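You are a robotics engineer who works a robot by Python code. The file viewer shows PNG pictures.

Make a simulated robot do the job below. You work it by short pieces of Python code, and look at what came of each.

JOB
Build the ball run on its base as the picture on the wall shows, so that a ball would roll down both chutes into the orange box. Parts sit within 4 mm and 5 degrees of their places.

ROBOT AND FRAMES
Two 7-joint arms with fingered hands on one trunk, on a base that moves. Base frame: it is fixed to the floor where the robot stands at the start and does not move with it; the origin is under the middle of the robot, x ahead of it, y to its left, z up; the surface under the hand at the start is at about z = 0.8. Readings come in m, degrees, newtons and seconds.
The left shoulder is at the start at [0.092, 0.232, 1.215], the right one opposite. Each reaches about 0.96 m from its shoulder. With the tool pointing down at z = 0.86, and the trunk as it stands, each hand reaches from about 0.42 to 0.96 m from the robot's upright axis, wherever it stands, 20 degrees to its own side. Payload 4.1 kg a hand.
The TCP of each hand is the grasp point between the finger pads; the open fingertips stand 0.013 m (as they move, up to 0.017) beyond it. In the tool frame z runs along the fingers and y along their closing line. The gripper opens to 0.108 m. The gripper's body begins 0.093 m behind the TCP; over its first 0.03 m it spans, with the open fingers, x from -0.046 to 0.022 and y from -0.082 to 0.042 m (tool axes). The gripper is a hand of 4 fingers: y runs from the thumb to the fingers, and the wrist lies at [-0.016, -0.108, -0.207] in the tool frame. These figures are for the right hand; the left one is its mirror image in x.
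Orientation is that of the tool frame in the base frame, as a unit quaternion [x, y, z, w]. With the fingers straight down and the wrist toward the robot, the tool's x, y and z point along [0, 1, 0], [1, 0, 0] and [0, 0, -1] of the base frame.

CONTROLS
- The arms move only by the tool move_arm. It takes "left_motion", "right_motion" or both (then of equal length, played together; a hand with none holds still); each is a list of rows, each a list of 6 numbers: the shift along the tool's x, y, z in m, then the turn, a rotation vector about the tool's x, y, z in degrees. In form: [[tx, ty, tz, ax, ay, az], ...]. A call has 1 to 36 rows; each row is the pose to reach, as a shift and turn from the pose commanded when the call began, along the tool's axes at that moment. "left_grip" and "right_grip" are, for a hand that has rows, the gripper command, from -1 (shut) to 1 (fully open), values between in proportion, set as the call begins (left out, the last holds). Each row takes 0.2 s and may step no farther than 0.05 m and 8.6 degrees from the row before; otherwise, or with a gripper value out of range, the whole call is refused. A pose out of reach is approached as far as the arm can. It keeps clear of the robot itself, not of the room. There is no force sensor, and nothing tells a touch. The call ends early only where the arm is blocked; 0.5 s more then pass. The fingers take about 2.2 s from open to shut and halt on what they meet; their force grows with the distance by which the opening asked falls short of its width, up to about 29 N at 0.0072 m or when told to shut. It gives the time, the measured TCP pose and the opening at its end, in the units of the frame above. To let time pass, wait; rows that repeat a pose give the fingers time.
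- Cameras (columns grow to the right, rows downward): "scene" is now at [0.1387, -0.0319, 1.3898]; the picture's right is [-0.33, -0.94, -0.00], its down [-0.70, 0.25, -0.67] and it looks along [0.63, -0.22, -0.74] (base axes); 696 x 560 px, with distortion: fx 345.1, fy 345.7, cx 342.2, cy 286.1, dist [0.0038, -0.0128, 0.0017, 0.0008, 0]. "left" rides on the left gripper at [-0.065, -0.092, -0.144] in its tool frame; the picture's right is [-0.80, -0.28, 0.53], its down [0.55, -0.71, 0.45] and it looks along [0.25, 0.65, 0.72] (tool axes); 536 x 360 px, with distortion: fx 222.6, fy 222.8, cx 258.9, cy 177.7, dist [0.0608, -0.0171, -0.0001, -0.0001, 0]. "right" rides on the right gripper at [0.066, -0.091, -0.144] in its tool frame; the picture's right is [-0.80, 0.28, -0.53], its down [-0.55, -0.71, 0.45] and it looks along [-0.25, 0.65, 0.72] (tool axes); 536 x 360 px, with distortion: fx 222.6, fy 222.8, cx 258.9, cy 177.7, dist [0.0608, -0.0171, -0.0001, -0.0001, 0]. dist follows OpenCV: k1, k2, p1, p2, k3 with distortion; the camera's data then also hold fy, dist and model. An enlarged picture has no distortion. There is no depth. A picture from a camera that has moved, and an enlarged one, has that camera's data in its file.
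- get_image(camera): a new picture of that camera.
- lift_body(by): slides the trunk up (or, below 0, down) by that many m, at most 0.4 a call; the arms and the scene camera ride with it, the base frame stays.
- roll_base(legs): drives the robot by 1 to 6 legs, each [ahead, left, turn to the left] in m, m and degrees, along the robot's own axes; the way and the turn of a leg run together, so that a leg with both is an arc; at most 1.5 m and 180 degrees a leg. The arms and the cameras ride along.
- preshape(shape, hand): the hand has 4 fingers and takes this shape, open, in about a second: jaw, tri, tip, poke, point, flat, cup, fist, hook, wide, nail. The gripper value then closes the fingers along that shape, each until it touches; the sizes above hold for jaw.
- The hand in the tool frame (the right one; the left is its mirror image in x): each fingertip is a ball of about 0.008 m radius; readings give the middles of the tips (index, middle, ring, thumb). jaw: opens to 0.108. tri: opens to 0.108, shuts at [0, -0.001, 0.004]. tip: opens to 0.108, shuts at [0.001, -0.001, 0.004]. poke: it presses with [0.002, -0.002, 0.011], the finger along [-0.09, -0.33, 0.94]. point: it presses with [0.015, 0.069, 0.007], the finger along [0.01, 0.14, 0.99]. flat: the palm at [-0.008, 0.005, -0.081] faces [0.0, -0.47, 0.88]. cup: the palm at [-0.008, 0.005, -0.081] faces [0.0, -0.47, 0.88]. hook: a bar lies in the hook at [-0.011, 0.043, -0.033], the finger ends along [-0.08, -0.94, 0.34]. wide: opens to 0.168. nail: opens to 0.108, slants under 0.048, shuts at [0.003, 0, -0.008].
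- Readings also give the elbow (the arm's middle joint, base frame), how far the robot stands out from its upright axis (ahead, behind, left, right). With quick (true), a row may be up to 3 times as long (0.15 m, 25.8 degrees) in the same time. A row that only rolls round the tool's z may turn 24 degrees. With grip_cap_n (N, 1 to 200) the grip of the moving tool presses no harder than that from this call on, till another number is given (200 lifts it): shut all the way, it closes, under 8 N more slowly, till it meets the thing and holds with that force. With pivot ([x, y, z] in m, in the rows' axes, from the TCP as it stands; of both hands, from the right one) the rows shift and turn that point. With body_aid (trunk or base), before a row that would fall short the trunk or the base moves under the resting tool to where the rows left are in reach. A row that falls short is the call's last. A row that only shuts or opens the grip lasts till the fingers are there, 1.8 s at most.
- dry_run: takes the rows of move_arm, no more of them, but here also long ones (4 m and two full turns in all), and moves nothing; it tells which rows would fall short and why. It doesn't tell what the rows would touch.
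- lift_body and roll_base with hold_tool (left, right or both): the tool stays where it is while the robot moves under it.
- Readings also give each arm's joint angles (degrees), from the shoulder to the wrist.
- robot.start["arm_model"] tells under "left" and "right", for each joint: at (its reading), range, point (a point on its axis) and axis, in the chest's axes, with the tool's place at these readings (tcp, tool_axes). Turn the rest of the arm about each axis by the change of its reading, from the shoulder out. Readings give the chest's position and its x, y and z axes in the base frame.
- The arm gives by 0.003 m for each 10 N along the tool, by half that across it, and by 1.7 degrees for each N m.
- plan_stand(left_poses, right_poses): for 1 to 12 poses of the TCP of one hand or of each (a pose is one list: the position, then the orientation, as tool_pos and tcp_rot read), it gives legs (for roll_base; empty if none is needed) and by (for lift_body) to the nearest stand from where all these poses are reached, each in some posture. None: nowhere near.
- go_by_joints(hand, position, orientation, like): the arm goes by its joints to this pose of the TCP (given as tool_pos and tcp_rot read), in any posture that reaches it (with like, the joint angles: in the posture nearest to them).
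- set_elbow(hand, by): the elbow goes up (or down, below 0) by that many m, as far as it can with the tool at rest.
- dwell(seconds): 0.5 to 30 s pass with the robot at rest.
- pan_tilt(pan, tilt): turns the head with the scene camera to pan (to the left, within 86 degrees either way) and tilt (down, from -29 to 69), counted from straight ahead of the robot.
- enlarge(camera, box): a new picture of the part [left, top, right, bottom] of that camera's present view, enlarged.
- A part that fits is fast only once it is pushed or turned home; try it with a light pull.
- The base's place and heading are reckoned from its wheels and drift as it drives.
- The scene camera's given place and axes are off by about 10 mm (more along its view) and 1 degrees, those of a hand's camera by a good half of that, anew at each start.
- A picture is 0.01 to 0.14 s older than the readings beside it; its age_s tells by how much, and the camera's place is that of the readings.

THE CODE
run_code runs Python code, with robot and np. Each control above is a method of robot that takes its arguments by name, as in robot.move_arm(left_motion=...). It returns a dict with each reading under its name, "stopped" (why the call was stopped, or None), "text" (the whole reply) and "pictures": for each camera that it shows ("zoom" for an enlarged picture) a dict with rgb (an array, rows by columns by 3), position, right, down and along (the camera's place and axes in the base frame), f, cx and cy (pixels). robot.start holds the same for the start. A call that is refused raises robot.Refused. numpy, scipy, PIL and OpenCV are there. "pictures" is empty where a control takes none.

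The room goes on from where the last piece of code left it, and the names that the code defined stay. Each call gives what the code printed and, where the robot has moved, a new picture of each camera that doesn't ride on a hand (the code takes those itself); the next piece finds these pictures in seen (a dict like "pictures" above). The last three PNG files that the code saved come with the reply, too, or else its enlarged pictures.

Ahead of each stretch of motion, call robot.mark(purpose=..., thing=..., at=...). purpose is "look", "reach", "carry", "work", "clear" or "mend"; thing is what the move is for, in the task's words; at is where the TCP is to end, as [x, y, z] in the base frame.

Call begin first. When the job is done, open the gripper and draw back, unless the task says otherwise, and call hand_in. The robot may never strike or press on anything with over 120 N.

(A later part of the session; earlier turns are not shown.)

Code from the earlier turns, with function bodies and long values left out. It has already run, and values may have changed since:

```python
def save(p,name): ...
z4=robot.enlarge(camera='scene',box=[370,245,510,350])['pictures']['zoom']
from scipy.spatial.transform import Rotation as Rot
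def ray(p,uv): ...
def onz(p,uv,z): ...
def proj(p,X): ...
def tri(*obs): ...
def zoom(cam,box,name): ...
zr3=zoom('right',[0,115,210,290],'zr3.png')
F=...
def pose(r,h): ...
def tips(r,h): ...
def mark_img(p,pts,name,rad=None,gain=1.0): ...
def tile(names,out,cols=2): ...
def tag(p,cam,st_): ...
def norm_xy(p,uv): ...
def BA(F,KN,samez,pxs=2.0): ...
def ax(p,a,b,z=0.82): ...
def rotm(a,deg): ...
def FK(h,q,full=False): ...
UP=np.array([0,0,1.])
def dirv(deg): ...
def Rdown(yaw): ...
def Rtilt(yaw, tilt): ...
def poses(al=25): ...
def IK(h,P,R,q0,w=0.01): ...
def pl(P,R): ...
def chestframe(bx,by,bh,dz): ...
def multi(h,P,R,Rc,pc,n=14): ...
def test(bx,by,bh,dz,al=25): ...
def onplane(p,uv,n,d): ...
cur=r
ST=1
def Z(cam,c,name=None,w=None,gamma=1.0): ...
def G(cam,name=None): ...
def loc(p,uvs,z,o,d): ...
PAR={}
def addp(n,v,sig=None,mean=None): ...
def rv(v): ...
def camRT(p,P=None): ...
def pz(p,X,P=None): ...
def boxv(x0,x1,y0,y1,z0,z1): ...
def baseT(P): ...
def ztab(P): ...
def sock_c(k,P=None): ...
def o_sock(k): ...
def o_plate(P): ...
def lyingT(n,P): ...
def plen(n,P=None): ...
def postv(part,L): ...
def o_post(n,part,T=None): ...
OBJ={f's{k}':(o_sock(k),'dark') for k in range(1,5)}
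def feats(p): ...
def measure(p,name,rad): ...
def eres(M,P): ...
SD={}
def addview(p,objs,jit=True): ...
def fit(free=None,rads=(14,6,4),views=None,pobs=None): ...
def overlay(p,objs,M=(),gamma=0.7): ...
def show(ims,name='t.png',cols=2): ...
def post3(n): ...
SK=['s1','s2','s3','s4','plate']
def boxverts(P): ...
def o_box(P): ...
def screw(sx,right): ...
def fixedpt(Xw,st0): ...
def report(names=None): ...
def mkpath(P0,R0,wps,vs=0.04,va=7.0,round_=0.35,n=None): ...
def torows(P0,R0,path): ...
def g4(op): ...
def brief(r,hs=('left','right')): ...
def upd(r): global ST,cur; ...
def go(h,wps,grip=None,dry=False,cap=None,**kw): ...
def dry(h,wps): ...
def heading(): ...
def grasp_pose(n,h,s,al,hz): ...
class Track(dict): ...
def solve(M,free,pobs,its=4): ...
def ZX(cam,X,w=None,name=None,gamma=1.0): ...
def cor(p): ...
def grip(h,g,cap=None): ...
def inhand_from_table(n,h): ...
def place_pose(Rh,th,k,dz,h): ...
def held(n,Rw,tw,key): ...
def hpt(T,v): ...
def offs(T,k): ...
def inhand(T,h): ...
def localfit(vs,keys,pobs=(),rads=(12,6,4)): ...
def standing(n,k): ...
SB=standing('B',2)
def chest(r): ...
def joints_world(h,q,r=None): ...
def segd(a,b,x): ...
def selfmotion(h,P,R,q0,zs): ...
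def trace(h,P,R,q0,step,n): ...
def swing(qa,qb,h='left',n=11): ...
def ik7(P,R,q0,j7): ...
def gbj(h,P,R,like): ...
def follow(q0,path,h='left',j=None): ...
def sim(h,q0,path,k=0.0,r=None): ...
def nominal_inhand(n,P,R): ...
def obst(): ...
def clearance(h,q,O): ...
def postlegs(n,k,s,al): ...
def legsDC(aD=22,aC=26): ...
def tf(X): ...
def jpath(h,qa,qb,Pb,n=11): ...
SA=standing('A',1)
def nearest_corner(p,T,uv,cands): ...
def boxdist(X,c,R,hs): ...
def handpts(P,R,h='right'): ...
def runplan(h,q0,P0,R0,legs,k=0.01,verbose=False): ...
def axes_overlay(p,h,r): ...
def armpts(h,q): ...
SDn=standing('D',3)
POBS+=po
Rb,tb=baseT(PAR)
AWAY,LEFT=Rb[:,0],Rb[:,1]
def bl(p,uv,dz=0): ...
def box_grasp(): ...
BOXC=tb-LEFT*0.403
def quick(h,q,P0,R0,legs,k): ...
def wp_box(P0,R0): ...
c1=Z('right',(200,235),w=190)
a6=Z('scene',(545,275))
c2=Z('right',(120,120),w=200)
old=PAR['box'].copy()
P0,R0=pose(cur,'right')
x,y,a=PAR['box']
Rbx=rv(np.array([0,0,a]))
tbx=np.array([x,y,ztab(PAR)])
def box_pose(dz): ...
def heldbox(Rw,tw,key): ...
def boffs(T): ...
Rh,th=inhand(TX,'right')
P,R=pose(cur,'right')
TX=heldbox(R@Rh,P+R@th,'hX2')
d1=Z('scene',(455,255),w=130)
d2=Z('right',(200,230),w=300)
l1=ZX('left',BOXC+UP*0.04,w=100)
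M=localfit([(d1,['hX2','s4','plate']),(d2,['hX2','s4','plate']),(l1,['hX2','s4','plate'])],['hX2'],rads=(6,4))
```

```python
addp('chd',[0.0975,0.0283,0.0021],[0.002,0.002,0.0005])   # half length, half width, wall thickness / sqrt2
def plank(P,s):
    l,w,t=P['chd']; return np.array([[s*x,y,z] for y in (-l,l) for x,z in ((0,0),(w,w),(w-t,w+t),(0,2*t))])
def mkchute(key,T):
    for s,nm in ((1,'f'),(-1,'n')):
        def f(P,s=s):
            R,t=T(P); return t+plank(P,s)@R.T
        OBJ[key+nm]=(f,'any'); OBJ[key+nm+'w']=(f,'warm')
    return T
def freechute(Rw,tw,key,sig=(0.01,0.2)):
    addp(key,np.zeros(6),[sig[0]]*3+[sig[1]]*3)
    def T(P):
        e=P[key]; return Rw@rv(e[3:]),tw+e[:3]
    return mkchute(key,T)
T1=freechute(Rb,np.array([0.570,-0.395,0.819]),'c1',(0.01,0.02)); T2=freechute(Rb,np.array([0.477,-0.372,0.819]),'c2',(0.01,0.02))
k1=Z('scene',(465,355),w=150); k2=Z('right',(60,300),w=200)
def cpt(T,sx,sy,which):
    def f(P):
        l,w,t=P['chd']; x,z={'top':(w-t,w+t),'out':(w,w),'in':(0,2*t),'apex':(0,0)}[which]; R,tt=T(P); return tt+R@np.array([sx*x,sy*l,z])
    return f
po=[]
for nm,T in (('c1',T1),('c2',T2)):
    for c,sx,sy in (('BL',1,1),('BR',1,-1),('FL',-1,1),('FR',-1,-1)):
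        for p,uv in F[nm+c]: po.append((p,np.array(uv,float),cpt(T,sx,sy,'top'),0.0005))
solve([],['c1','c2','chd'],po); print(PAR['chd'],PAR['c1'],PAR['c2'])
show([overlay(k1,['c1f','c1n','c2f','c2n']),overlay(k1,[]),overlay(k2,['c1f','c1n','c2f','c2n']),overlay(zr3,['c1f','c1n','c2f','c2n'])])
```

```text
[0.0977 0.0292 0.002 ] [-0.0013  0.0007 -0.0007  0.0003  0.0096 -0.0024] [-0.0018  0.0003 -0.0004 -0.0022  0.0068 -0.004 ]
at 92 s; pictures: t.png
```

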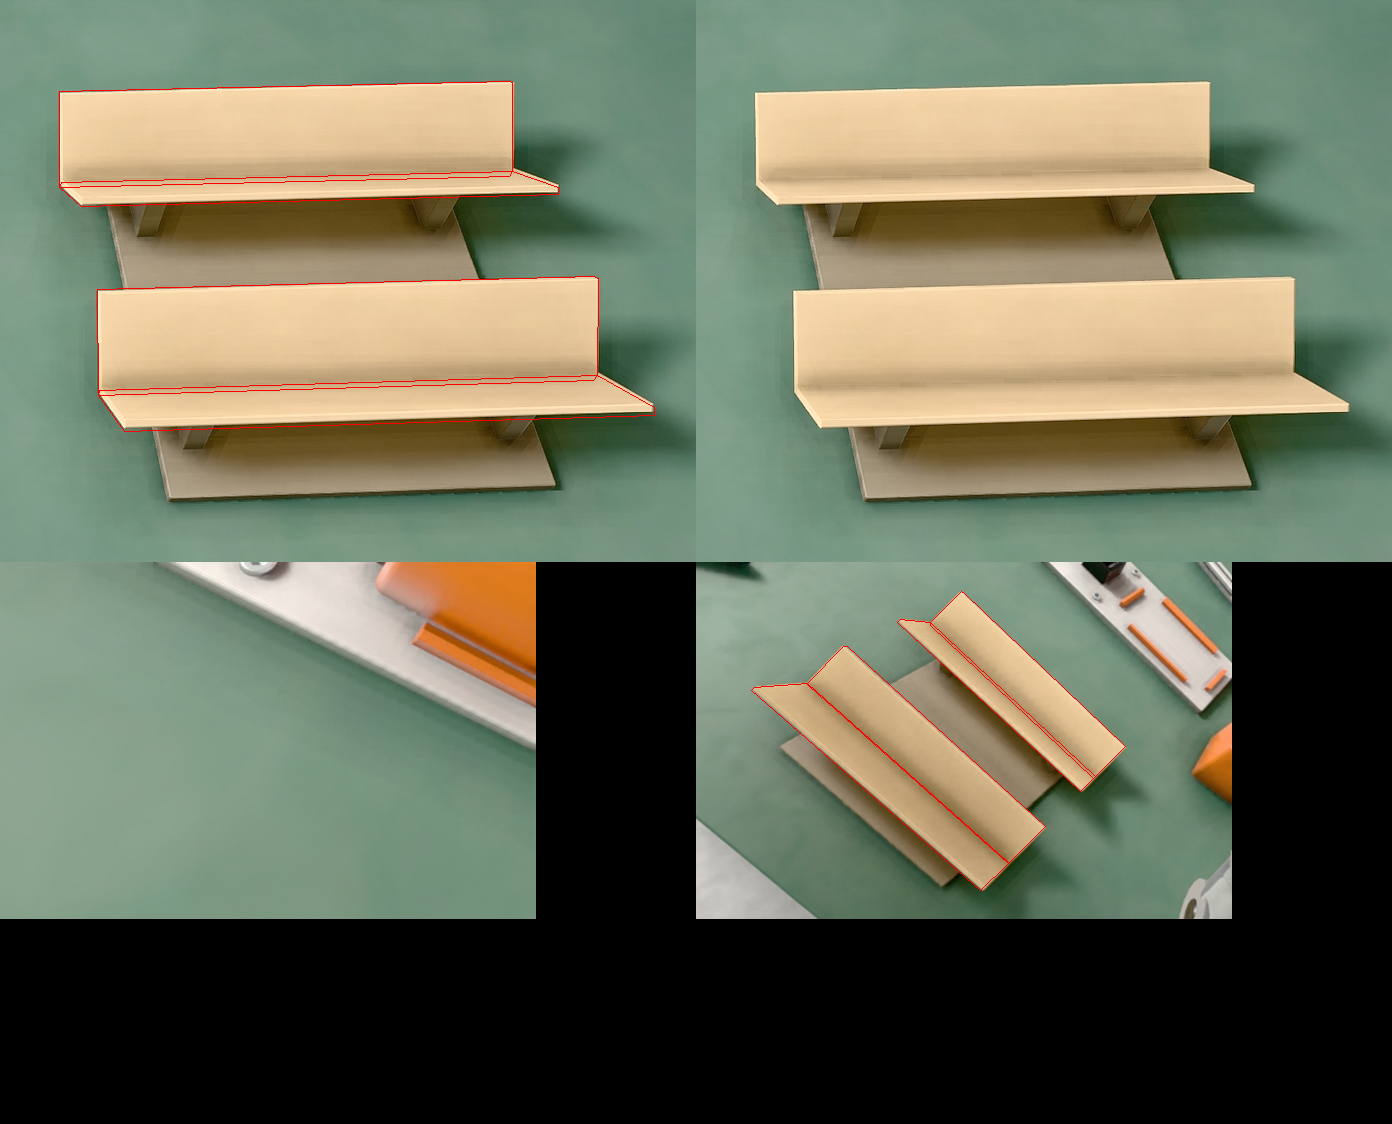

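```python
CH=['c1f','c1n','c2f','c2n']
for p in (k1,z4,zr3): addview(p,[c+'w' for c in CH])
addview(k1,['c1n','c2n'])
POBS+=[(p,uv,f,0.001) for p,uv,f,s in po]
SCn=standing('C',4); addview(d1,['s4','plate','stC+','stC-']); addview(l1,['s4','plate','stC+','stC-'])
M=fit(rads=(5,3)); print(PAR['chd'],PAR['c1'],PAR['c2'])
for T,k in ((SA,1),(SB,2),(SDn,3),(SCn,4)): offs(T,k)
def crotch(T,n):
    R,t=T(PAR); return t+R[:,2]*(plen(n)+0.012)
def chute_target(a,b):
    d=a-b; d/=np.linalg.norm(d); x=np.cross(d,UP); x/=np.linalg.norm(x); R=np.stack([x,d,np.cross(x,d)],1)
    return R,(a+b)/2+UP*0.0009-d*0.0005
TG={'low':chute_target(crotch(SDn,'D'),crotch(SCn,'C')),'up':chute_target(crotch(SA,'A'),crotch(SB,'B'))}
for k,(R,t) in TG.items(): print(k,tf(t),np.degrees(np.arcsin(R[2,1])))
def chute_grasp(T):
    R,t=T(PAR); yaw=np.degrees(np.arctan2(R[1,0],R[0,0])); Rg=Rdown(yaw)
    return t+UP*(PAR['chd'][1]-0.0015)+Rg[:,0]*0.006+Rg[:,1]*0.0015,Rg
def chute_place(Rh,th,key,dz,dl=0,da=0):
    Rw,tw=TG[key]; R=Rw@Rh.T; return tw+UP*dz+LEFT*dl+AWAY*da-R@th,R
P0,R0=pose(cur,'right'); legs=[]; Pc,Rc_=P0,R0
for T,key in ((T1,'low'),(T2,'up')):
    Pg,Rg=chute_grasp(T); Rw,tw=T(PAR); Rh,th=Rg.T@Rw,Rg.T@(tw-Pg)
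    legs+=[('pick',[(Pc+UP*0.06,Rc_),(Pg+UP*0.11,Rg),(Pg,Rg)]),(key,[(Pg+UP*0.08,Rg),chute_place(Rh,th,key,0.06,-0.02,-0.09),chute_place(Rh,th,key,0.055,-0.005),chute_place(Rh,th,key,0)])]
    Pc,Rc_=chute_place(Rh,th,key,0)
for k in (0,0.02): print(quick('right',cur['right_joint angles'],P0,R0,legs,k))
dry('right',[w for n,ws in legs for w in ws])
```

```text
edges 938 pts 8246 median px 0.3
[0.098  0.0284 0.0018] [-0.001   0.0008  0.0008  0.0036  0.0081  0.0031] [-0.0013  0.0003  0.0008  0.0024  0.0112  0.0015]
foot (away,left,up) mm [-0.7  0.1  0.9] lean away/left deg [0.28 0.06] twist -0.25
foot (away,left,up) mm [-0.1  1.7  0.6] lean away/left deg [ 0.08 -0.66] twist -0.52
foot (away,left,up) mm [-0.1  0.8  0.9] lean away/left deg [ 0.05 -0.19] twist 0.17
foot (away,left,up) mm [-0.9  0.4  0.6] lean away/left deg [ 0.46 -0.36] twist -0.41
low [ 0.8379 -0.1258  0.926 ] 12.918671887036325
up [0.8381 0.0491 0.9788] 12.646566858807269
[(array([ 48.,  70., -78., 135.,  21., -71.,  90.]), np.float64(0.0)), (array([ 68.,  52., -70., 105.,  48., -62.,  80.]), np.float64(0.0)), (array([  2.,  33., -28., 140.,   7., -93.,  43.]), np.float64(0.074)), (array([ 74.,  28., -62.,  95.,  44., -79.,  83.]), np.float64(0.075))]
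[(array([ 39.,  67., -67., 134.,  22., -75.,  84.]), np.float64(0.0)), (array([ 58.,  45., -55., 104.,  44., -72.,  72.]), np.float64(0.0)), (array([  6.,  44., -35., 140.,  10., -88.,  54.]), np.float64(0.078)), (array([ 74.,  28., -62.,  95.,  44., -79.,  83.]), np.float64(0.084))]
right hand would fall short: row 9, 10, 11, 12 (row 9: joint 3, 4 at its end (1 is at the shoulder); short by 0.081 m and 3.0 degrees; another posture of the arm reaches the last pose; with body_aid the robot looks for a place from which the rows are in reach)
right fingertips at the last pose, as now bent (base frame): [[0.86, -0.148, 1.004], [0.856, -0.165, 1.0], [0.851, -0.184, 0.999], [0.79, -0.145, 1.001]]
at 92 s; pictures: scene
```

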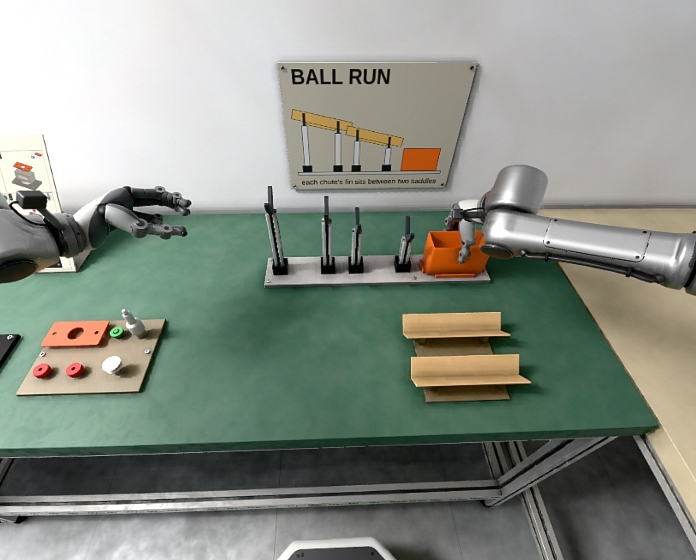

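```python
P0,R0=pose(cur,'right')
robot.mark(purpose='clear',thing='orange box',at=(P0+UP*0.06).tolist())
grip('right',g4(0.076))
Pg,Rg=chute_grasp(T1)
robot.mark(purpose='reach',thing='lower chute (far one on the rack)',at=Pg.tolist())
P0,R0=pose(cur,'right')
go('right',[(P0+UP*0.075,R0),(Pg+UP*0.10,Rg),(Pg+UP*0.04,Rg)],round_=0.3)
Rp_=G('right','R.png')
c1=Z('right',(200,230),w=330); show([overlay(c1,CH)])
```

```text
t 93.0 stopped None
right [0.7475, -0.4842, 0.8709] [0.784, 0.621, 0.001, -0.007] gap 0.0754 q [60.1, 61.8, -73.7, 100.8, 44.7, -54.9, 66.8] elb [0.3271, -0.6127, 1.1382] 
   tips [[0.0092, 0.0445, 0.004], [-0.0088, 0.0456, 0.0037], [-0.0282, 0.0463, -0.0004], [-0.0051, -0.0458, 0.0027]]
t 95.4 stopped None
right [0.5715, -0.3901, 0.888] [0.785, 0.619, -0.002, -0.001] gap 0.0763 q [51.5, 72.2, -75.6, 138.5, 27.4, -73.4, 89.3] elb [0.2519, -0.6463, 1.1451] 
   tips [[0.0085, 0.0457, 0.0046], [-0.0088, 0.0456, 0.0037], [-0.0282, 0.0463, -0.0004], [-0.0051, -0.0458, 0.0027]]
rows 10 miss mm [-0.4 -1.4  1.3] deg [-0.05  0.25 -0.11] []
at 95 s; pictures: scene, R.png, t.png
```

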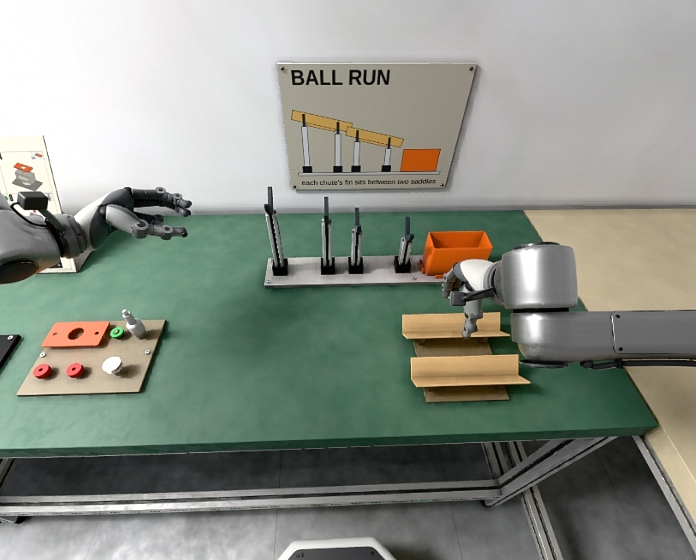

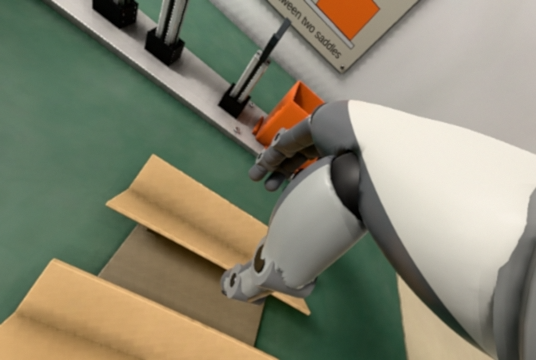

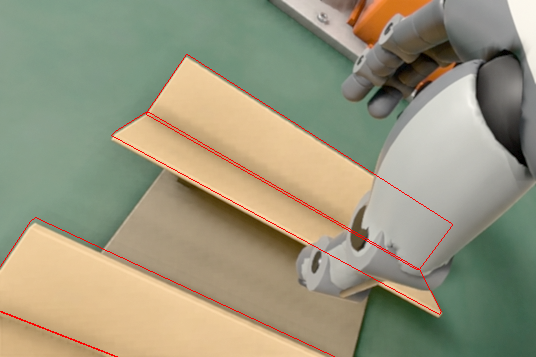

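```python
c2=Z('right',(150,195),w=130); c3=Z('right',(80,295),w=160); c4=Z('right',(190,65),w=170)
addview(c1,[c+'w' for c in CH]); addview(c2,['c1fw','c1nw']); addview(c3,['c2fw','c2nw']); addview(c4,['s3','s4','plate'])
M=fit(rads=(8,4)); print(PAR['chd'],PAR['c1'],PAR['c2'])
Pg,Rg=chute_grasp(T1); print(Pg)
go('right',[(Pg,Rg)],vs=0.02)
grip('right',-1,cap=10)
c1=Z('right',(210,210),w=300); k1=Z('scene',(460,330),w=130)
show([overlay(c1,CH),overlay(k1,CH)])
```

```text
edges 975 pts 8716 median px 0.32
[0.0979 0.0283 0.002 ] [-0.0011  0.0005  0.0005  0.0026  0.0098  0.002 ] [-0.0015  0.      0.0006  0.0022  0.0104  0.002 ]
[ 0.5718 -0.389   0.8464]
t 97.1 stopped None
right [0.5731, -0.3889, 0.8449] [0.785, 0.62, 0.003, 0.0] gap 0.0763 q [46.6, 69.3, -76.9, 134.7, 20.7, -71.0, 90.0] elb [0.2479, -0.6394, 1.1118] 
   tips [[0.0085, 0.0457, 0.0046], [-0.0088, 0.0456, 0.0037], [-0.0282, 0.0463, -0.0004], [-0.0051, -0.0458, 0.0027]]
rows 4 miss mm [ 1.3  0.1 -1.5] deg [ 0.21 -0.27  0.04] []
t 98.8 stopped None
right [0.5732, -0.3889, 0.845] [0.785, 0.62, 0.003, 0.0] gap 0.0467 q [46.6, 69.3, -76.9, 134.7, 20.7, -71.0, 90.0] elb [0.2479, -0.6394, 1.1118] 
   tips [[0.0089, 0.0277, 0.0037], [-0.0094, 0.0254, 0.0054], [-0.028, 0.0327, 0.0005], [-0.0036, -0.0381, 0.0032]]
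at 99 s; pictures: scene, t.png
```

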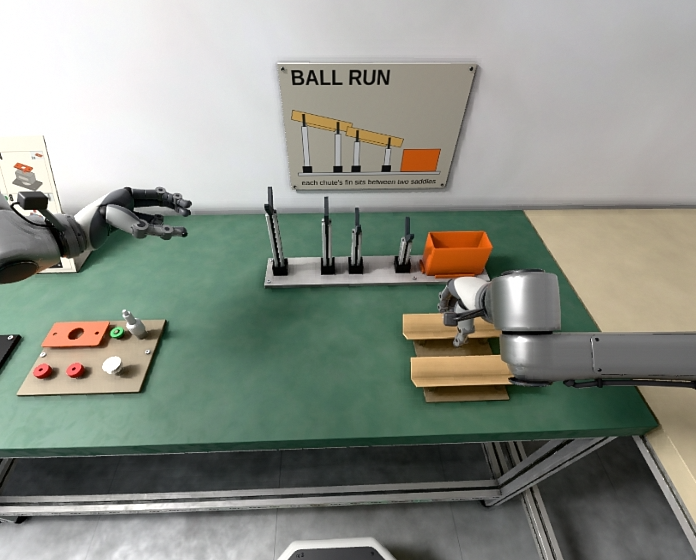

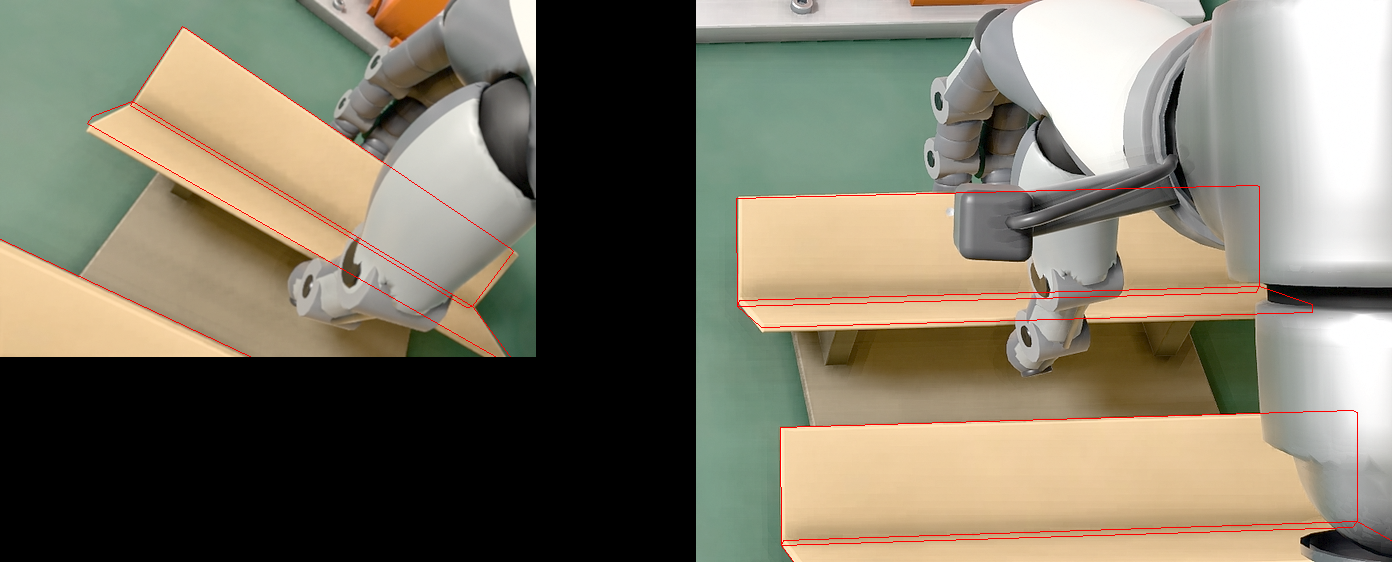

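```python
P0,R0=pose(cur,'right'); Rw,tw=T1(PAR); Rh,th=R0.T@Rw,R0.T@(tw-P0)
robot.mark(purpose='carry',thing='lower chute to saddles 3 and 4',at=chute_place(Rh,th,'low',0)[0].tolist())
go('right',[(P0+UP*0.075,R0),chute_place(Rh,th,'low',0.055,-0.015,-0.075)],vs=0.035)
P,R=pose(cur,'right'); TH1=freechute(R@Rh,P+R@th,'h1')
c1=Z('right',(215,220),w=330); k1=ZX('scene',P+R@th,w=150); l1=ZX('left',P+R@th,w=170)
show([overlay(c1,['h1f','h1n']),overlay(l1,['h1f','h1n'])],'t2.png'); show([overlay(k1,['h1f','h1n'])])
```

```text
t 101.1 stopped None
right [0.71, -0.3143, 1.0095] [0.779, 0.617, 0.09, -0.067] gap 0.0394 q [68.6, 60.6, -66.1, 122.8, 50.5, -70.0, 86.3] elb [0.3561, -0.6013, 1.1767] 
   tips [[0.0088, 0.0242, 0.0043], [-0.01, 0.0232, 0.005], [-0.0283, 0.0253, -0.0001], [-0.0035, -0.033, 0.0031]]
rows 9 miss mm [-1.4  1.3  2.2] deg [-0.07  0.41  0.42] []
at 101 s; pictures: scene, t2.png, t.png
```

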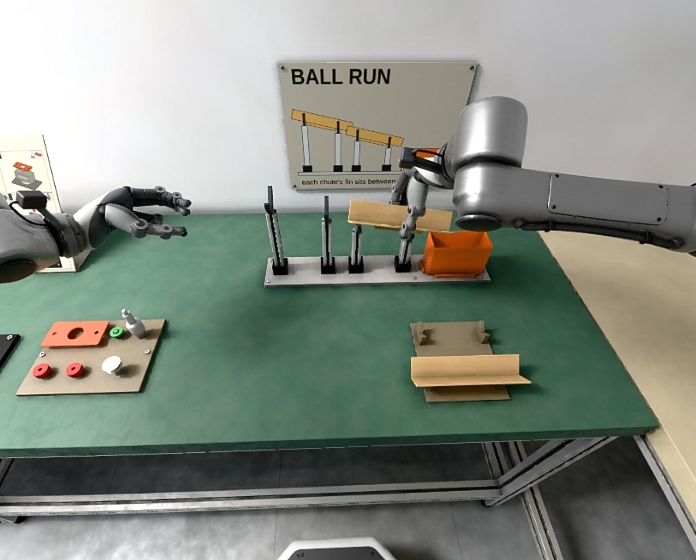

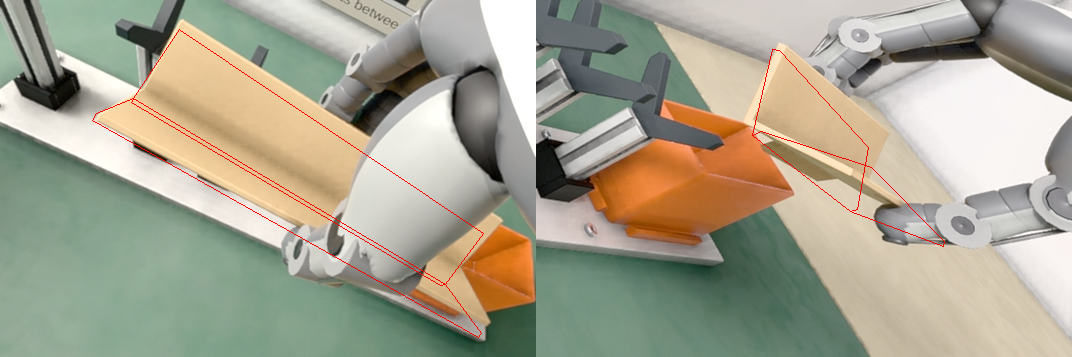

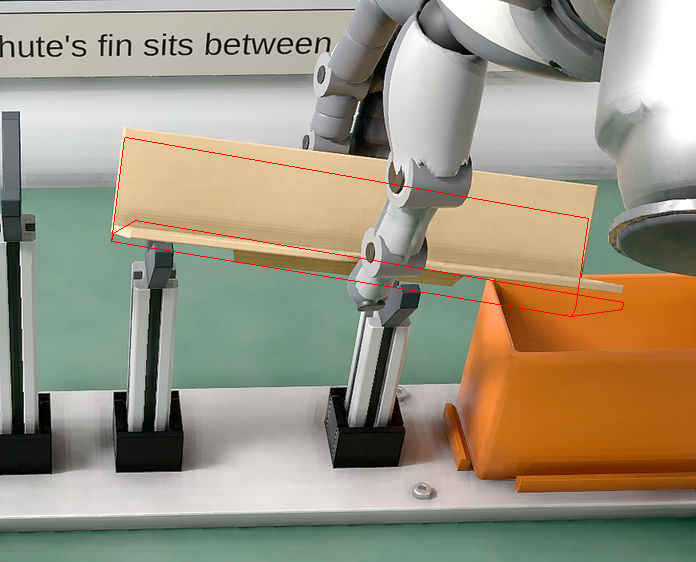

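```python
po=[(k1,(124,127),1,1,'top'),(k1,(598,185),1,-1,'top'),(k1,(623,287),-1,-1,'top'),(c1,(182,20),1,1,'top'),(c1,(97,106),-1,1,'top'),(c1,(134,94),1,1,'in'),(l1,(245,44),1,1,'top'),(l1,(212,123),1,1,'apex')]
po=[(p,np.array(uv,float),cpt(TH1,sx,sy,w),0.0007) for p,uv,sx,sy,w in po]
solve([],['h1'],po)
def coffs(T,key):
    Rw,tw=TG[key]; R,t=T(PAR); d=t-tw
    print('chute off (away,left,up) mm',np.round(np.array([d@AWAY,d@LEFT,d[2]])*1000,1),'in chute axes',np.round(Rw.T@d*1000,1),'rot (pitch,roll,yaw) deg',np.round(np.degrees(Rot.from_matrix(Rw.T@R).as_rotvec()),2))
coffs(TH1,'low')
M=localfit([(k1,['h1fw','h1nw','s3','s4','plate']),(c1,['h1fw','h1nw','s1']),(l1,['h1f','stC+','stC-','plate'])],['h1'],po,rads=(5,3)); coffs(TH1,'low'); print(SD['h1'])
Rh,th=inhand(TH1,'right'); print(Rh,th)
Rw,tw=TH1(PAR); print('tips in chute frame',np.round((tips(cur,'right')-tw)@Rw*1000,1))
# the fin's ends, on the chute's middle plane
for uv in ((235,249),(232,262),(450,286),(461,276)):
    o,d=ray(cor(k1),uv); X_=o+d*((tw-Rw[:,0]*0.002-o)@Rw[:,0])/(d@Rw[:,0]); print('fin',np.round((X_-tw)@Rw*1000,1))
show([overlay(c1,['h1f','h1n'],M),overlay(l1,['h1f','h1n'],M)],'t2.png'); show([overlay(k1,['h1f','h1n'],M)])
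```

```text
chute off (away,left,up) mm [-72.6 -14.6  62.3] in chute axes [-72.6  -0.3  64. ] rot (pitch,roll,yaw) deg [-2.65 -4.29  0.13]
edges 39 pts 366 median px 0.47
chute off (away,left,up) mm [-69.8 -15.2  62.3] in chute axes [-69.8  -0.9  64.1] rot (pitch,roll,yaw) deg [-3.11 -8.24  1.27]
[0.0003 0.0002 0.0002 0.0019 0.009  0.0018]
[[ 0.0196  0.9984  0.0527]
 [ 0.9903 -0.0122 -0.1381]
 [-0.1372  0.0549 -0.989 ]] [-0.0065  0.0041  0.0203]
tips in chute frame [[ 22.4  14.1  13.8]
 [ 20.9  -4.6  12.3]
 [ 23.4 -23.2  16.1]
 [-34.3   2.5  22.3]]
fin [-2. 48.  1.]
fin [-2.  47.2 -6.4]
fin [ -2.  -44.8  -6.4]
fin [ -2.  -47.   -0.1]
at 101 s; pictures: t2.png, t.png
```

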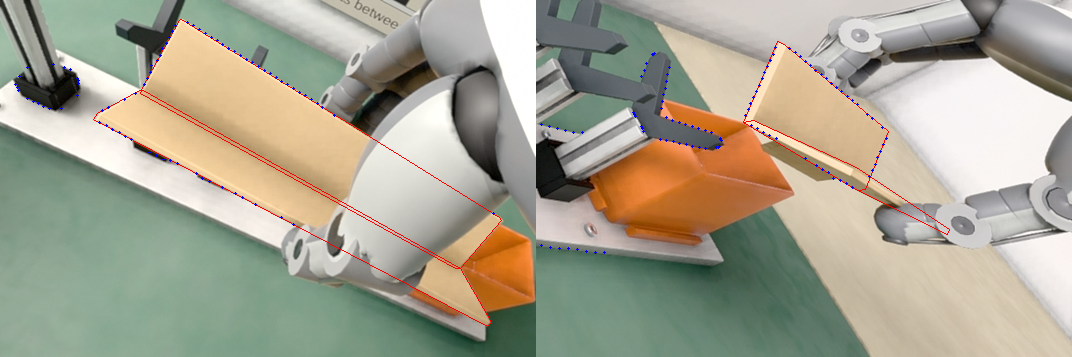

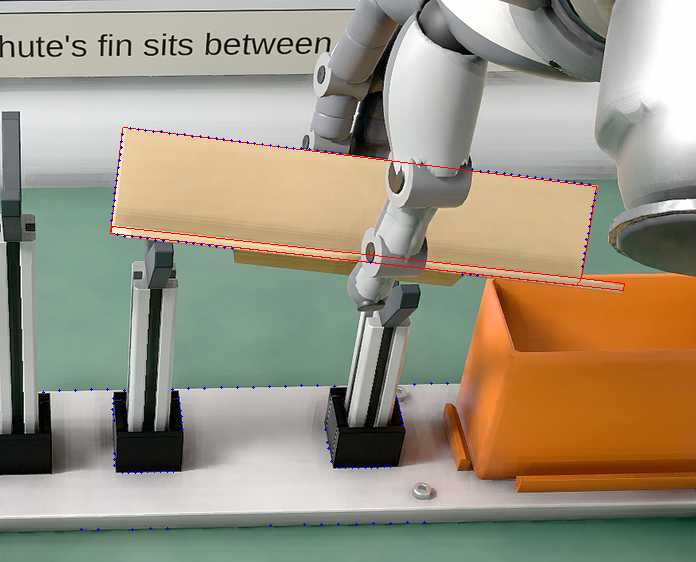

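```python
Rw,tw=TH1(PAR); e_=tw+Rw[:,1]*0.098+Rw[:,2]*0.015
c2=ZX('right',e_,w=110); l2=ZX('left',e_,w=90)
show([overlay(c2,['h1f','h1n']),overlay(c2,[]),overlay(l2,['h1f','h1n']),overlay(l2,[])],'t2.png')
```

```text
at 101 s; pictures: t2.png
```

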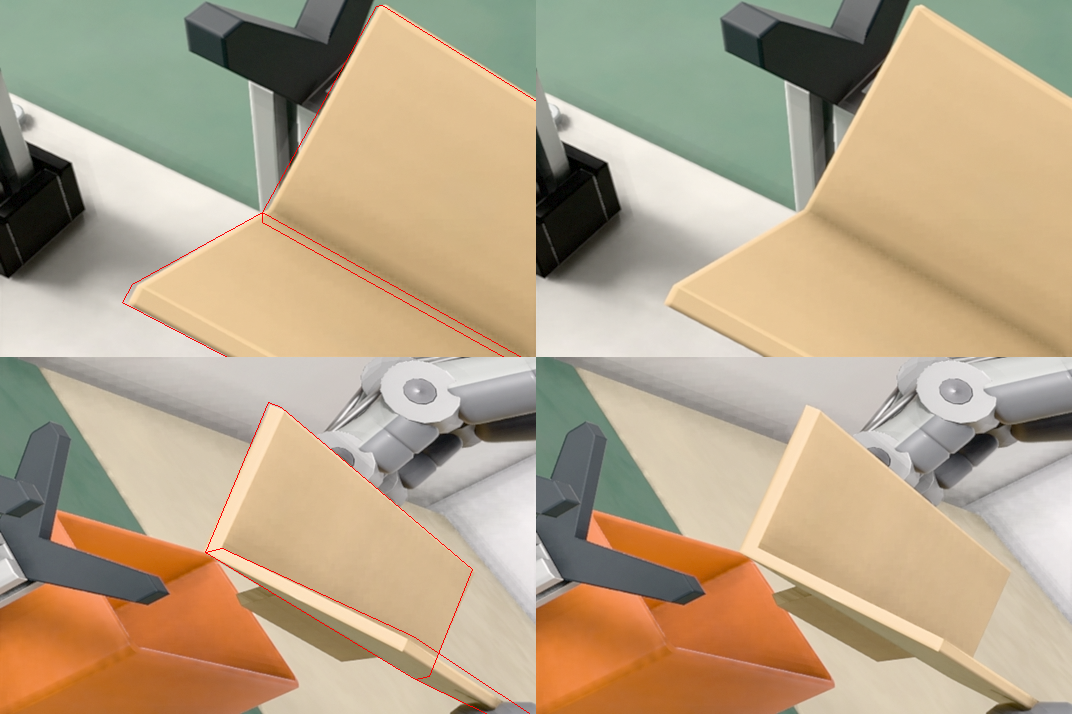

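```python
M=localfit([(k1,['h1fw','h1nw','s3','s4','plate']),(c1,['h1fw','h1nw','s1']),(c2,['h1fw','h1nw','h1f','h1n']),(l1,['stC+','stC-','plate']),(l2,['h1f','h1n','stC+','stC-'])],['h1'],rads=(8,4)); coffs(TH1,'low')
Rh,th=inhand(TH1,'right'); P0,R0=pose(cur,'right')
wps=[chute_place(Rh,th,'low',0.055,-0.004),chute_place(Rh,th,'low',0.012)]
print(quick('right',cur['right_joint angles'],P0,R0,[('a',wps),('b',[chute_place(Rh,th,'low',0)])],0.01))
go('right',wps,vs=0.025,va=4,round_=0.25)
P,R=pose(cur,'right'); TH1=freechute(R@Rh,P+R@th,'h1b'); coffs(TH1,'low')
Rw,tw=TH1(PAR); e_=tw+Rw[:,1]*0.09+Rw[:,2]*0.015
c1=Z('right',(215,220),w=330); c2=ZX('right',e_,w=130); k1=ZX('scene',tw,w=135); l2=ZX('left',e_-LEFT*0.04,w=110)
show([overlay(c2,['h1bf','h1bn']+post3('stD')),overlay(l2,['h1bf','h1bn'])],'t2.png'); show([overlay(k1,['h1bf','h1bn'])])
```

```text
edges 67 pts 715 median px 0.3
chute off (away,left,up) mm [-69.  -15.3  62.1] in chute axes [-69.   -1.1  64. ] rot (pitch,roll,yaw) deg [-3.15 -9.53  1.29]
[(array([ 69.,  50., -66., 100.,  64., -64.,  71.]), np.float64(0.0)), (array([ 68.,  50., -65.,  99.,  62., -64.,  71.]), np.float64(0.0))]
t 102.8 stopped None
right [0.7845, -0.3169, 0.957] [0.775, 0.611, 0.061, -0.147] gap 0.039 q [70.4, 51.1, -68.1, 100.6, 62.9, -62.7, 73.3] elb [0.4001, -0.5635, 1.1613] 
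   tips [[0.0088, 0.0242, 0.0043], [-0.01, 0.0232, 0.005], [-0.0283, 0.0253, -0.0001], [-0.0035, -0.033, 0.0031]]
rows 6 miss mm [ 0.6  0.7 -3. ] deg [-0.12 -0.31 -0.08] []
chute off (away,left,up) mm [0.6 0.8 9. ] in chute axes [0.6 2.8 8.6] rot (pitch,roll,yaw) deg [-0.04 -0.34 -0.01]
at 103 s; pictures: scene, t2.png, t.png
```

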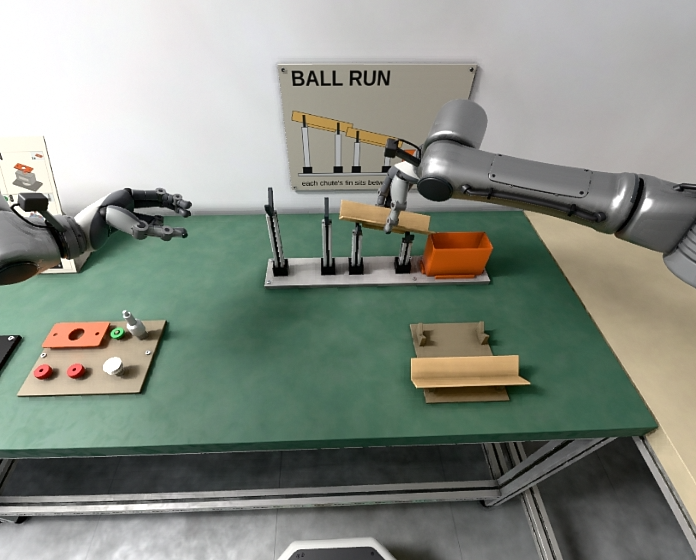

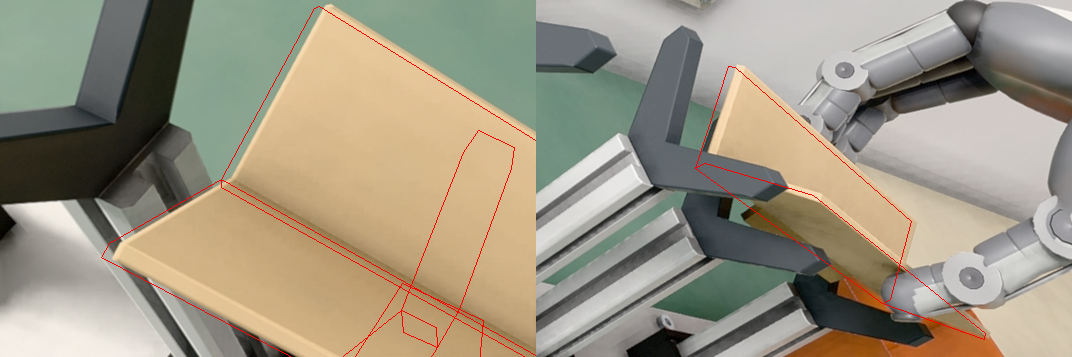

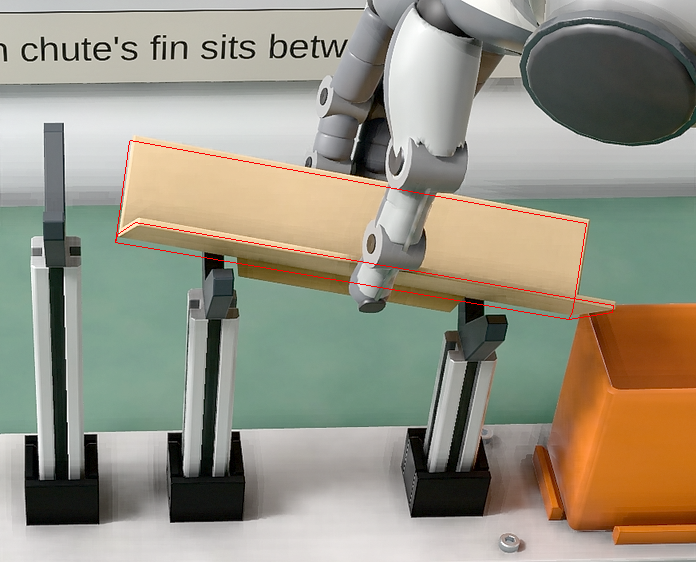

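```python
M=localfit([(k1,['h1bfw','h1bnw','s2','s3','s4','plate','stB+','stB-']),(c1,['h1bfw','h1bnw','s1','s2','plate']),(c2,['h1bfw','h1bnw','stB+','stB-']),(l2,['h1bf','h1bn','stB+','stB-'])],['h1b'],rads=(12,5,3)); coffs(TH1,'low'); print(SD['h1b'],PAR[f'j_right{ST}'],PAR[f'j_left{ST}'])
show([overlay(c2,['h1bf','h1bn']+post3('stB'),M),overlay(l2,['h1bf','h1bn']+post3('stB'),M)],'t2.png')
```

```text
edges 76 pts 767 median px 0.23
chute off (away,left,up) mm [ 0.7 -0.1 11.6] in chute axes [ 0.7  2.5 11.3] rot (pitch,roll,yaw) deg [ 0.17 -0.7   0.01]
[0.0002 0.0001 0.0001 0.0013 0.0036 0.0012] [-0.0006 -0.0005 -0.0005  0.0012 -0.0016  0.0008] [ 0.0003 -0.0002  0.0001  0.0007 -0.0003  0.0001]
at 103 s; pictures: t2.png
```

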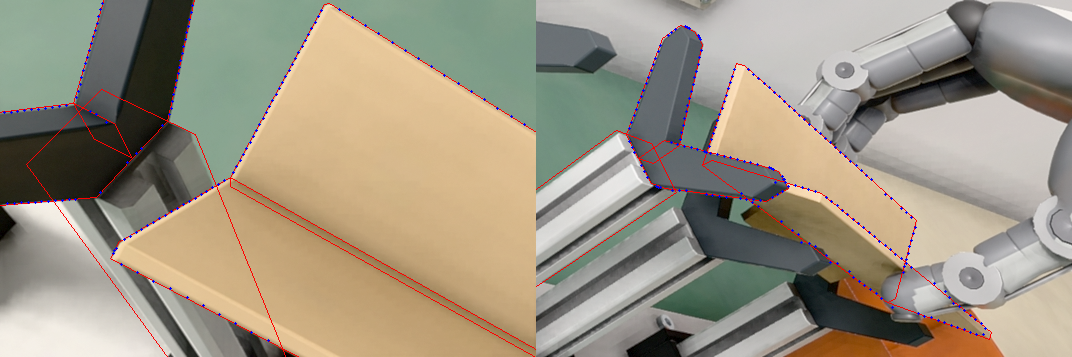

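```python
Rh,th=inhand(TH1,'right')
go('right',[chute_place(Rh,th,'low',-0.0003)],vs=0.005,va=0.8)
P,R=pose(cur,'right'); TH1=freechute(R@Rh,P+R@th,'h1c'); coffs(TH1,'low')
Rw,tw=TH1(PAR); e_=tw+Rw[:,1]*0.09+Rw[:,2]*0.015
c1=Z('right',(215,220),w=330); c2=ZX('right',e_,w=130); k1=ZX('scene',tw,w=135); l2=ZX('left',e_-LEFT*0.04,w=110)
M=localfit([(k1,['h1cfw','h1cnw','s2','s3','s4','plate','stB+','stB-']),(c1,['h1cfw','h1cnw','s1','s2','plate']),(c2,['h1cfw','h1cnw','stB+','stB-']),(l2,['h1cf','h1cn','stB+','stB-'])],['h1c'],rads=(10,5,3)); coffs(TH1,'low')
show([overlay(k1,[]),overlay(l2,[])])
```

```text
t 104.1 stopped None
right [0.7844, -0.3187, 0.9454] [0.776, 0.609, 0.059, -0.151] gap 0.0398 q [69.5, 50.7, -68.4, 100.0, 62.5, -62.2, 73.1] elb [0.4027, -0.5614, 1.1551] 
   tips [[0.0088, 0.0242, 0.0043], [-0.01, 0.0232, 0.005], [-0.0283, 0.0253, -0.0001], [-0.0035, -0.033, 0.0031]]
rows 4 miss mm [ 0.4 -2.1  0.3] deg [ 0.22 -0.21 -0.33] []
chute off (away,left,up) mm [ 0.9 -1.9 -0. ] in chute axes [ 0.9 -1.8  0.4] rot (pitch,roll,yaw) deg [ 0.26 -0.22 -0.29]
edges 73 pts 724 median px 0.25
chute off (away,left,up) mm [-0.4 -1.1 -0.3] in chute axes [-0.4 -1.2  0. ] rot (pitch,roll,yaw) deg [-0.13  0.35 -0.04]
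at 104 s; pictures: scene, t.png
```

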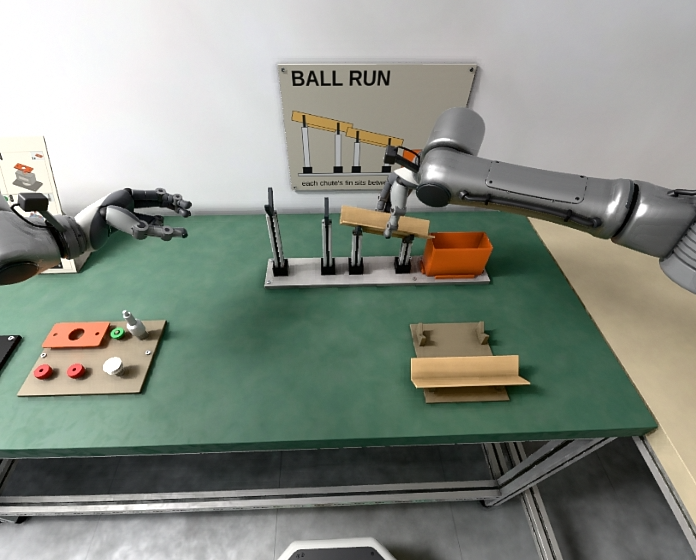

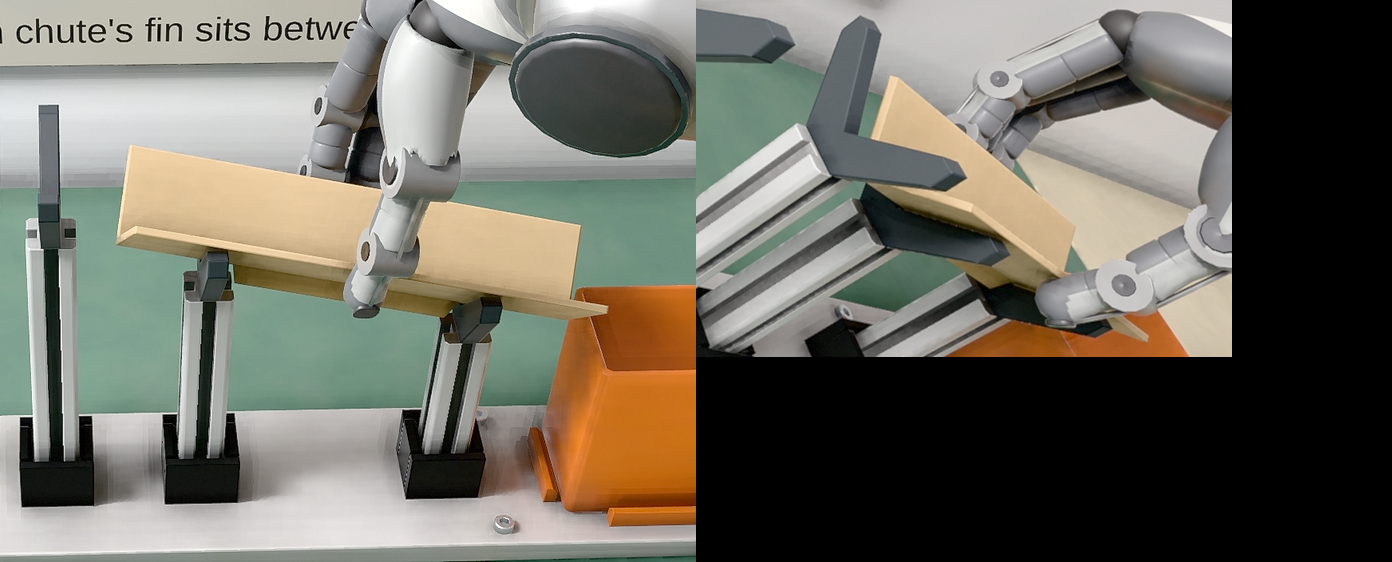

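```python
P0,R0=pose(cur,'right'); Pg,Rg=chute_grasp(T2); RhL,thL=Rh.copy(),th.copy()
for dz in (0.06,0.09,0.12,0.15):
    fake=dict(cur); fake['chest position']=list(np.array(cur['chest position'])+UP*dz)
    legs=[[(Pg+UP*0.10,Rg),(Pg,Rg)],[(Pg+UP*0.075,Rg),chute_place(RhL,thL,'up',0.055,-0.015,-0.075)],[chute_place(RhL,thL,'up',0.055),chute_place(RhL,thL,'up',0)]]
    for k in (0,0.02):
        q=cur['right_joint angles']; Pa,Ra=P0+UP*dz,R0; res=[]
        for w in legs:
            out=sim('right',q,mkpath(Pa,Ra,w),k,r=fake); q=out[-1][0]; Pa,Ra=w[-1]; res.append((np.round(q).astype(int).tolist(),round(float(max(o[1] for o in out)),3),round(float(max(o[0][3] for o in out)))))
        print(dz,k,res)
```

```text
0.06 0 [([-4, 32, -30, 138, 1, -87, 42], 0.028, 144), ([52, 7, -29, 102, 26, -108, 60], 0.0, 143), ([55, 6, -31, 83, 26, -92, 55], 0.0, 98)]
0.06 0.02 [([-4, 32, -31, 138, 1, -87, 42], 0.028, 144), ([52, 7, -29, 102, 26, -108, 60], 0.0, 143), ([56, 7, -32, 83, 27, -91, 56], 0.0, 98)]
0.09 0 [([55, 68, -114, 135, -6, -69, 116], 0.021, 142), ([101, 40, -106, 108, 62, -47, 110], 0.0, 144), ([96, 30, -107, 89, 67, -40, 100], 0.0, 104)]
0.09 0.02 [([-10, 17, -22, 133, -3, -84, 26], 0.021, 143), ([47, -2, -22, 100, 14, -108, 49], 0.0, 142), ([51, 0, -24, 80, 18, -91, 48], 0.0, 95)]
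0.12 0 [([30, 65, -85, 131, -5, -69, 98], 0.0, 143), ([69, 34, -68, 106, 50, -76, 91], 0.0, 141), ([69, 26, -71, 85, 50, -65, 81], 0.0, 102)]
0.12 0.02 [([20, 62, -73, 131, -4, -70, 89], 0.0, 143), ([58, 26, -54, 105, 42, -87, 81], 0.0, 141), ([60, 19, -55, 83, 41, -75, 71], 0.0, 100)]
0.15 0 [([28, 63, -86, 126, -7, -66, 99], 0.0, 140), ([66, 33, -69, 105, 46, -74, 91], 0.0, 137), ([67, 25, -72, 83, 48, -63, 81], 0.0, 100)]
0.15 0.02 [([17, 59, -72, 126, -6, -67, 88], 0.0, 140), ([55, 24, -53, 103, 38, -86, 79], 0.0, 137), ([57, 17, -54, 81, 38, -73, 69], 0.0, 99)]
at 104 s; pictures: none, as the robot has not moved
```

```python
robot.mark(purpose='clear',thing='lower chute',at=(P0+UP*0.15).tolist())
grip('right',g4(0.082))
print('tips in chute frame',np.round((tips(cur,'right')-TH1(PAR)[1])@TH1(PAR)[0]*1000,1))
r=upd(robot.lift_body(by=0.15)); brief(r)
TL=freechute(*TH1(PAR),'cl')
Rw,tw=TL(PAR)
k1=ZX('scene',tw,w=120); c1=ZX('right',tw+LEFT*0.03,w=200); l2=ZX('left',tw+LEFT*0.05,w=110)
show([overlay(k1,['clf','cln']),overlay(c1,['clf','cln'])])
```

```text
t 105.7 stopped None
right [0.7848, -0.3189, 0.9471] [0.776, 0.609, 0.059, -0.151] gap 0.0814 q [69.5, 50.6, -68.4, 99.9, 62.5, -62.2, 73.1] elb [0.4048, -0.5582, 1.1575] 
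   tips [[0.0092, 0.0477, 0.0044], [-0.0082, 0.049, 0.0041], [-0.0282, 0.0495, 0.0004], [-0.0055, -0.0511, 0.0021]]
tips in chute frame [[ 46.7  14.2   9.3]
 [ 47.6  -3.2   8.5]
 [ 48.2 -23.4  10.9]
 [-50.9   1.   26.3]]
t 108.1 stopped None
left [0.7929, 0.0587, 1.1758] [0.602, 0.568, -0.408, 0.386] gap 0.0475 q [96.1, 81.0, -123.7, 99.2, -112.2, -24.1, -72.8] elb [0.5164, 0.4343, 1.4658] 
   tips [[-0.0094, 0.0305, 0.0042], [0.0093, 0.0299, 0.0047], [0.0273, -0.008, -0.0593], [0.0025, -0.0321, 0.0034]]
right [0.7865, -0.3182, 1.0952] [0.777, 0.608, 0.058, -0.152] gap 0.0807 q [69.5, 50.6, -68.7, 99.9, 62.5, -62.0, 73.2] elb [0.401, -0.5643, 1.3089] 
   tips [[0.0092, 0.0477, 0.0044], [-0.0082, 0.049, 0.0041], [-0.0282, 0.0495, 0.0004], [-0.0062, -0.0484, 0.0034]]
at 108 s; pictures: scene, t.png
```

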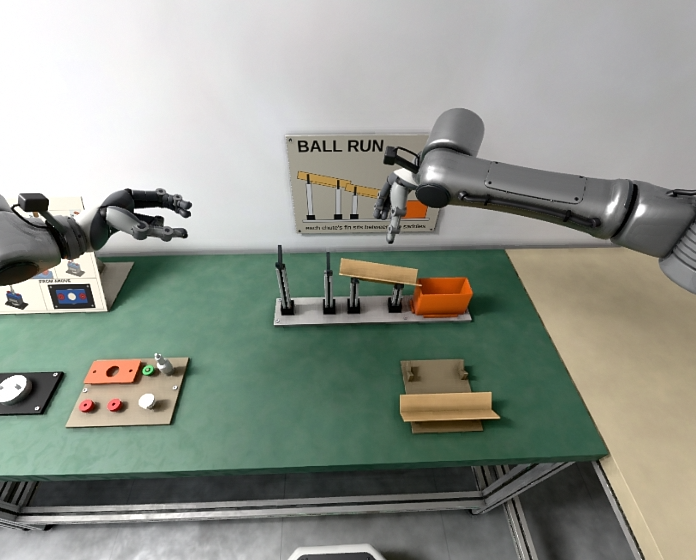

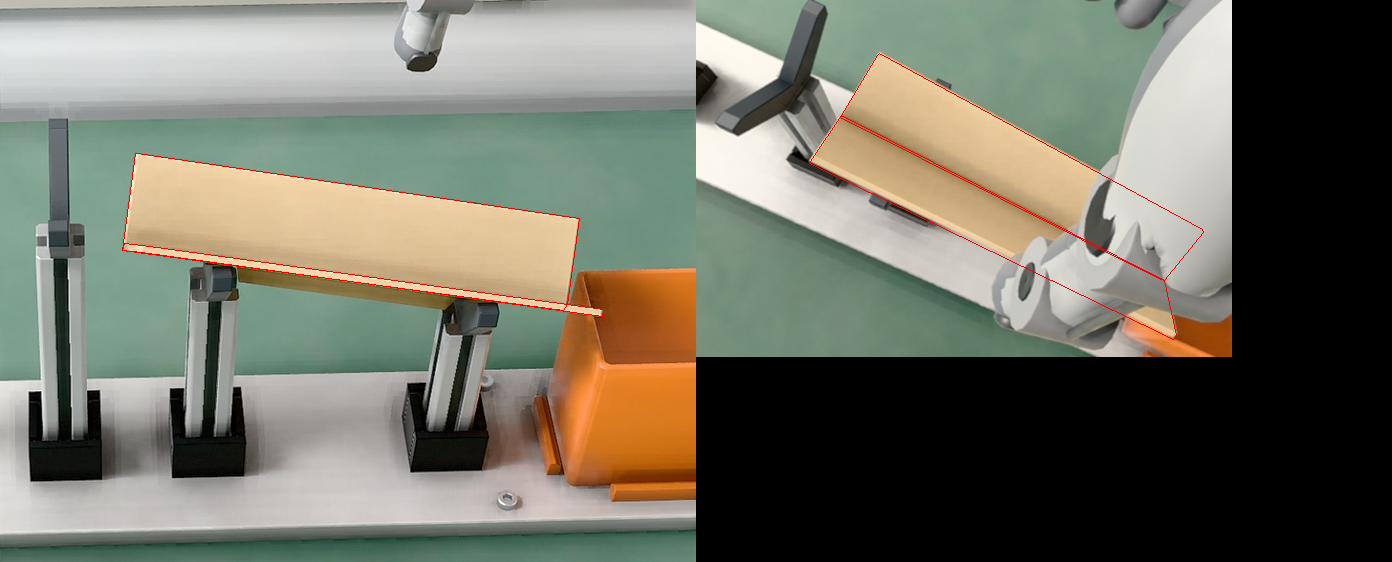

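```python
M=localfit([(k1,['clfw','clnw','s2','s3','s4','plate','stB+','stB-']),(c1,['clfw','clnw','plate','stB+','stB-']),(l2,['clf','cln','stB+','stB-'])],['cl'],rads=(6,3)); coffs(TL,'low')
Pg,Rg=chute_grasp(T2)
robot.mark(purpose='reach',thing='upper chute (near one on the rack)',at=Pg.tolist())
go('right',[(Pg+UP*0.11,Rg),(Pg+UP*0.04,Rg)],grip=g4(0.076))
c1=Z('right',(200,230),w=330); k1=ZX('scene',Pg,w=130); show([overlay(c1,['c2f','c2n']),overlay(k1,['c2f','c2n'])])
```

```text
edges 67 pts 635 median px 0.24
chute off (away,left,up) mm [-0.2 -0.8 -0.4] in chute axes [-0.2 -0.9 -0.2] rot (pitch,roll,yaw) deg [-0.13  0.54  0.04]
t 111.0 stopped None
right [0.4758, -0.3695, 0.8882] [0.783, 0.622, -0.002, -0.001] gap 0.077 q [29.7, 66.0, -84.6, 133.3, -3.7, -70.3, 96.8] elb [0.1921, -0.6348, 1.1935] 
   tips [[0.0091, 0.0458, 0.0041], [-0.0084, 0.0464, 0.0041], [-0.0285, 0.0464, 0.0002], [-0.0059, -0.0462, 0.0036]]
rows 12 miss mm [-2.6 -3.   1.7] deg [-0.05  0.25  0.36] []
at 111 s; pictures: scene, t.png
```

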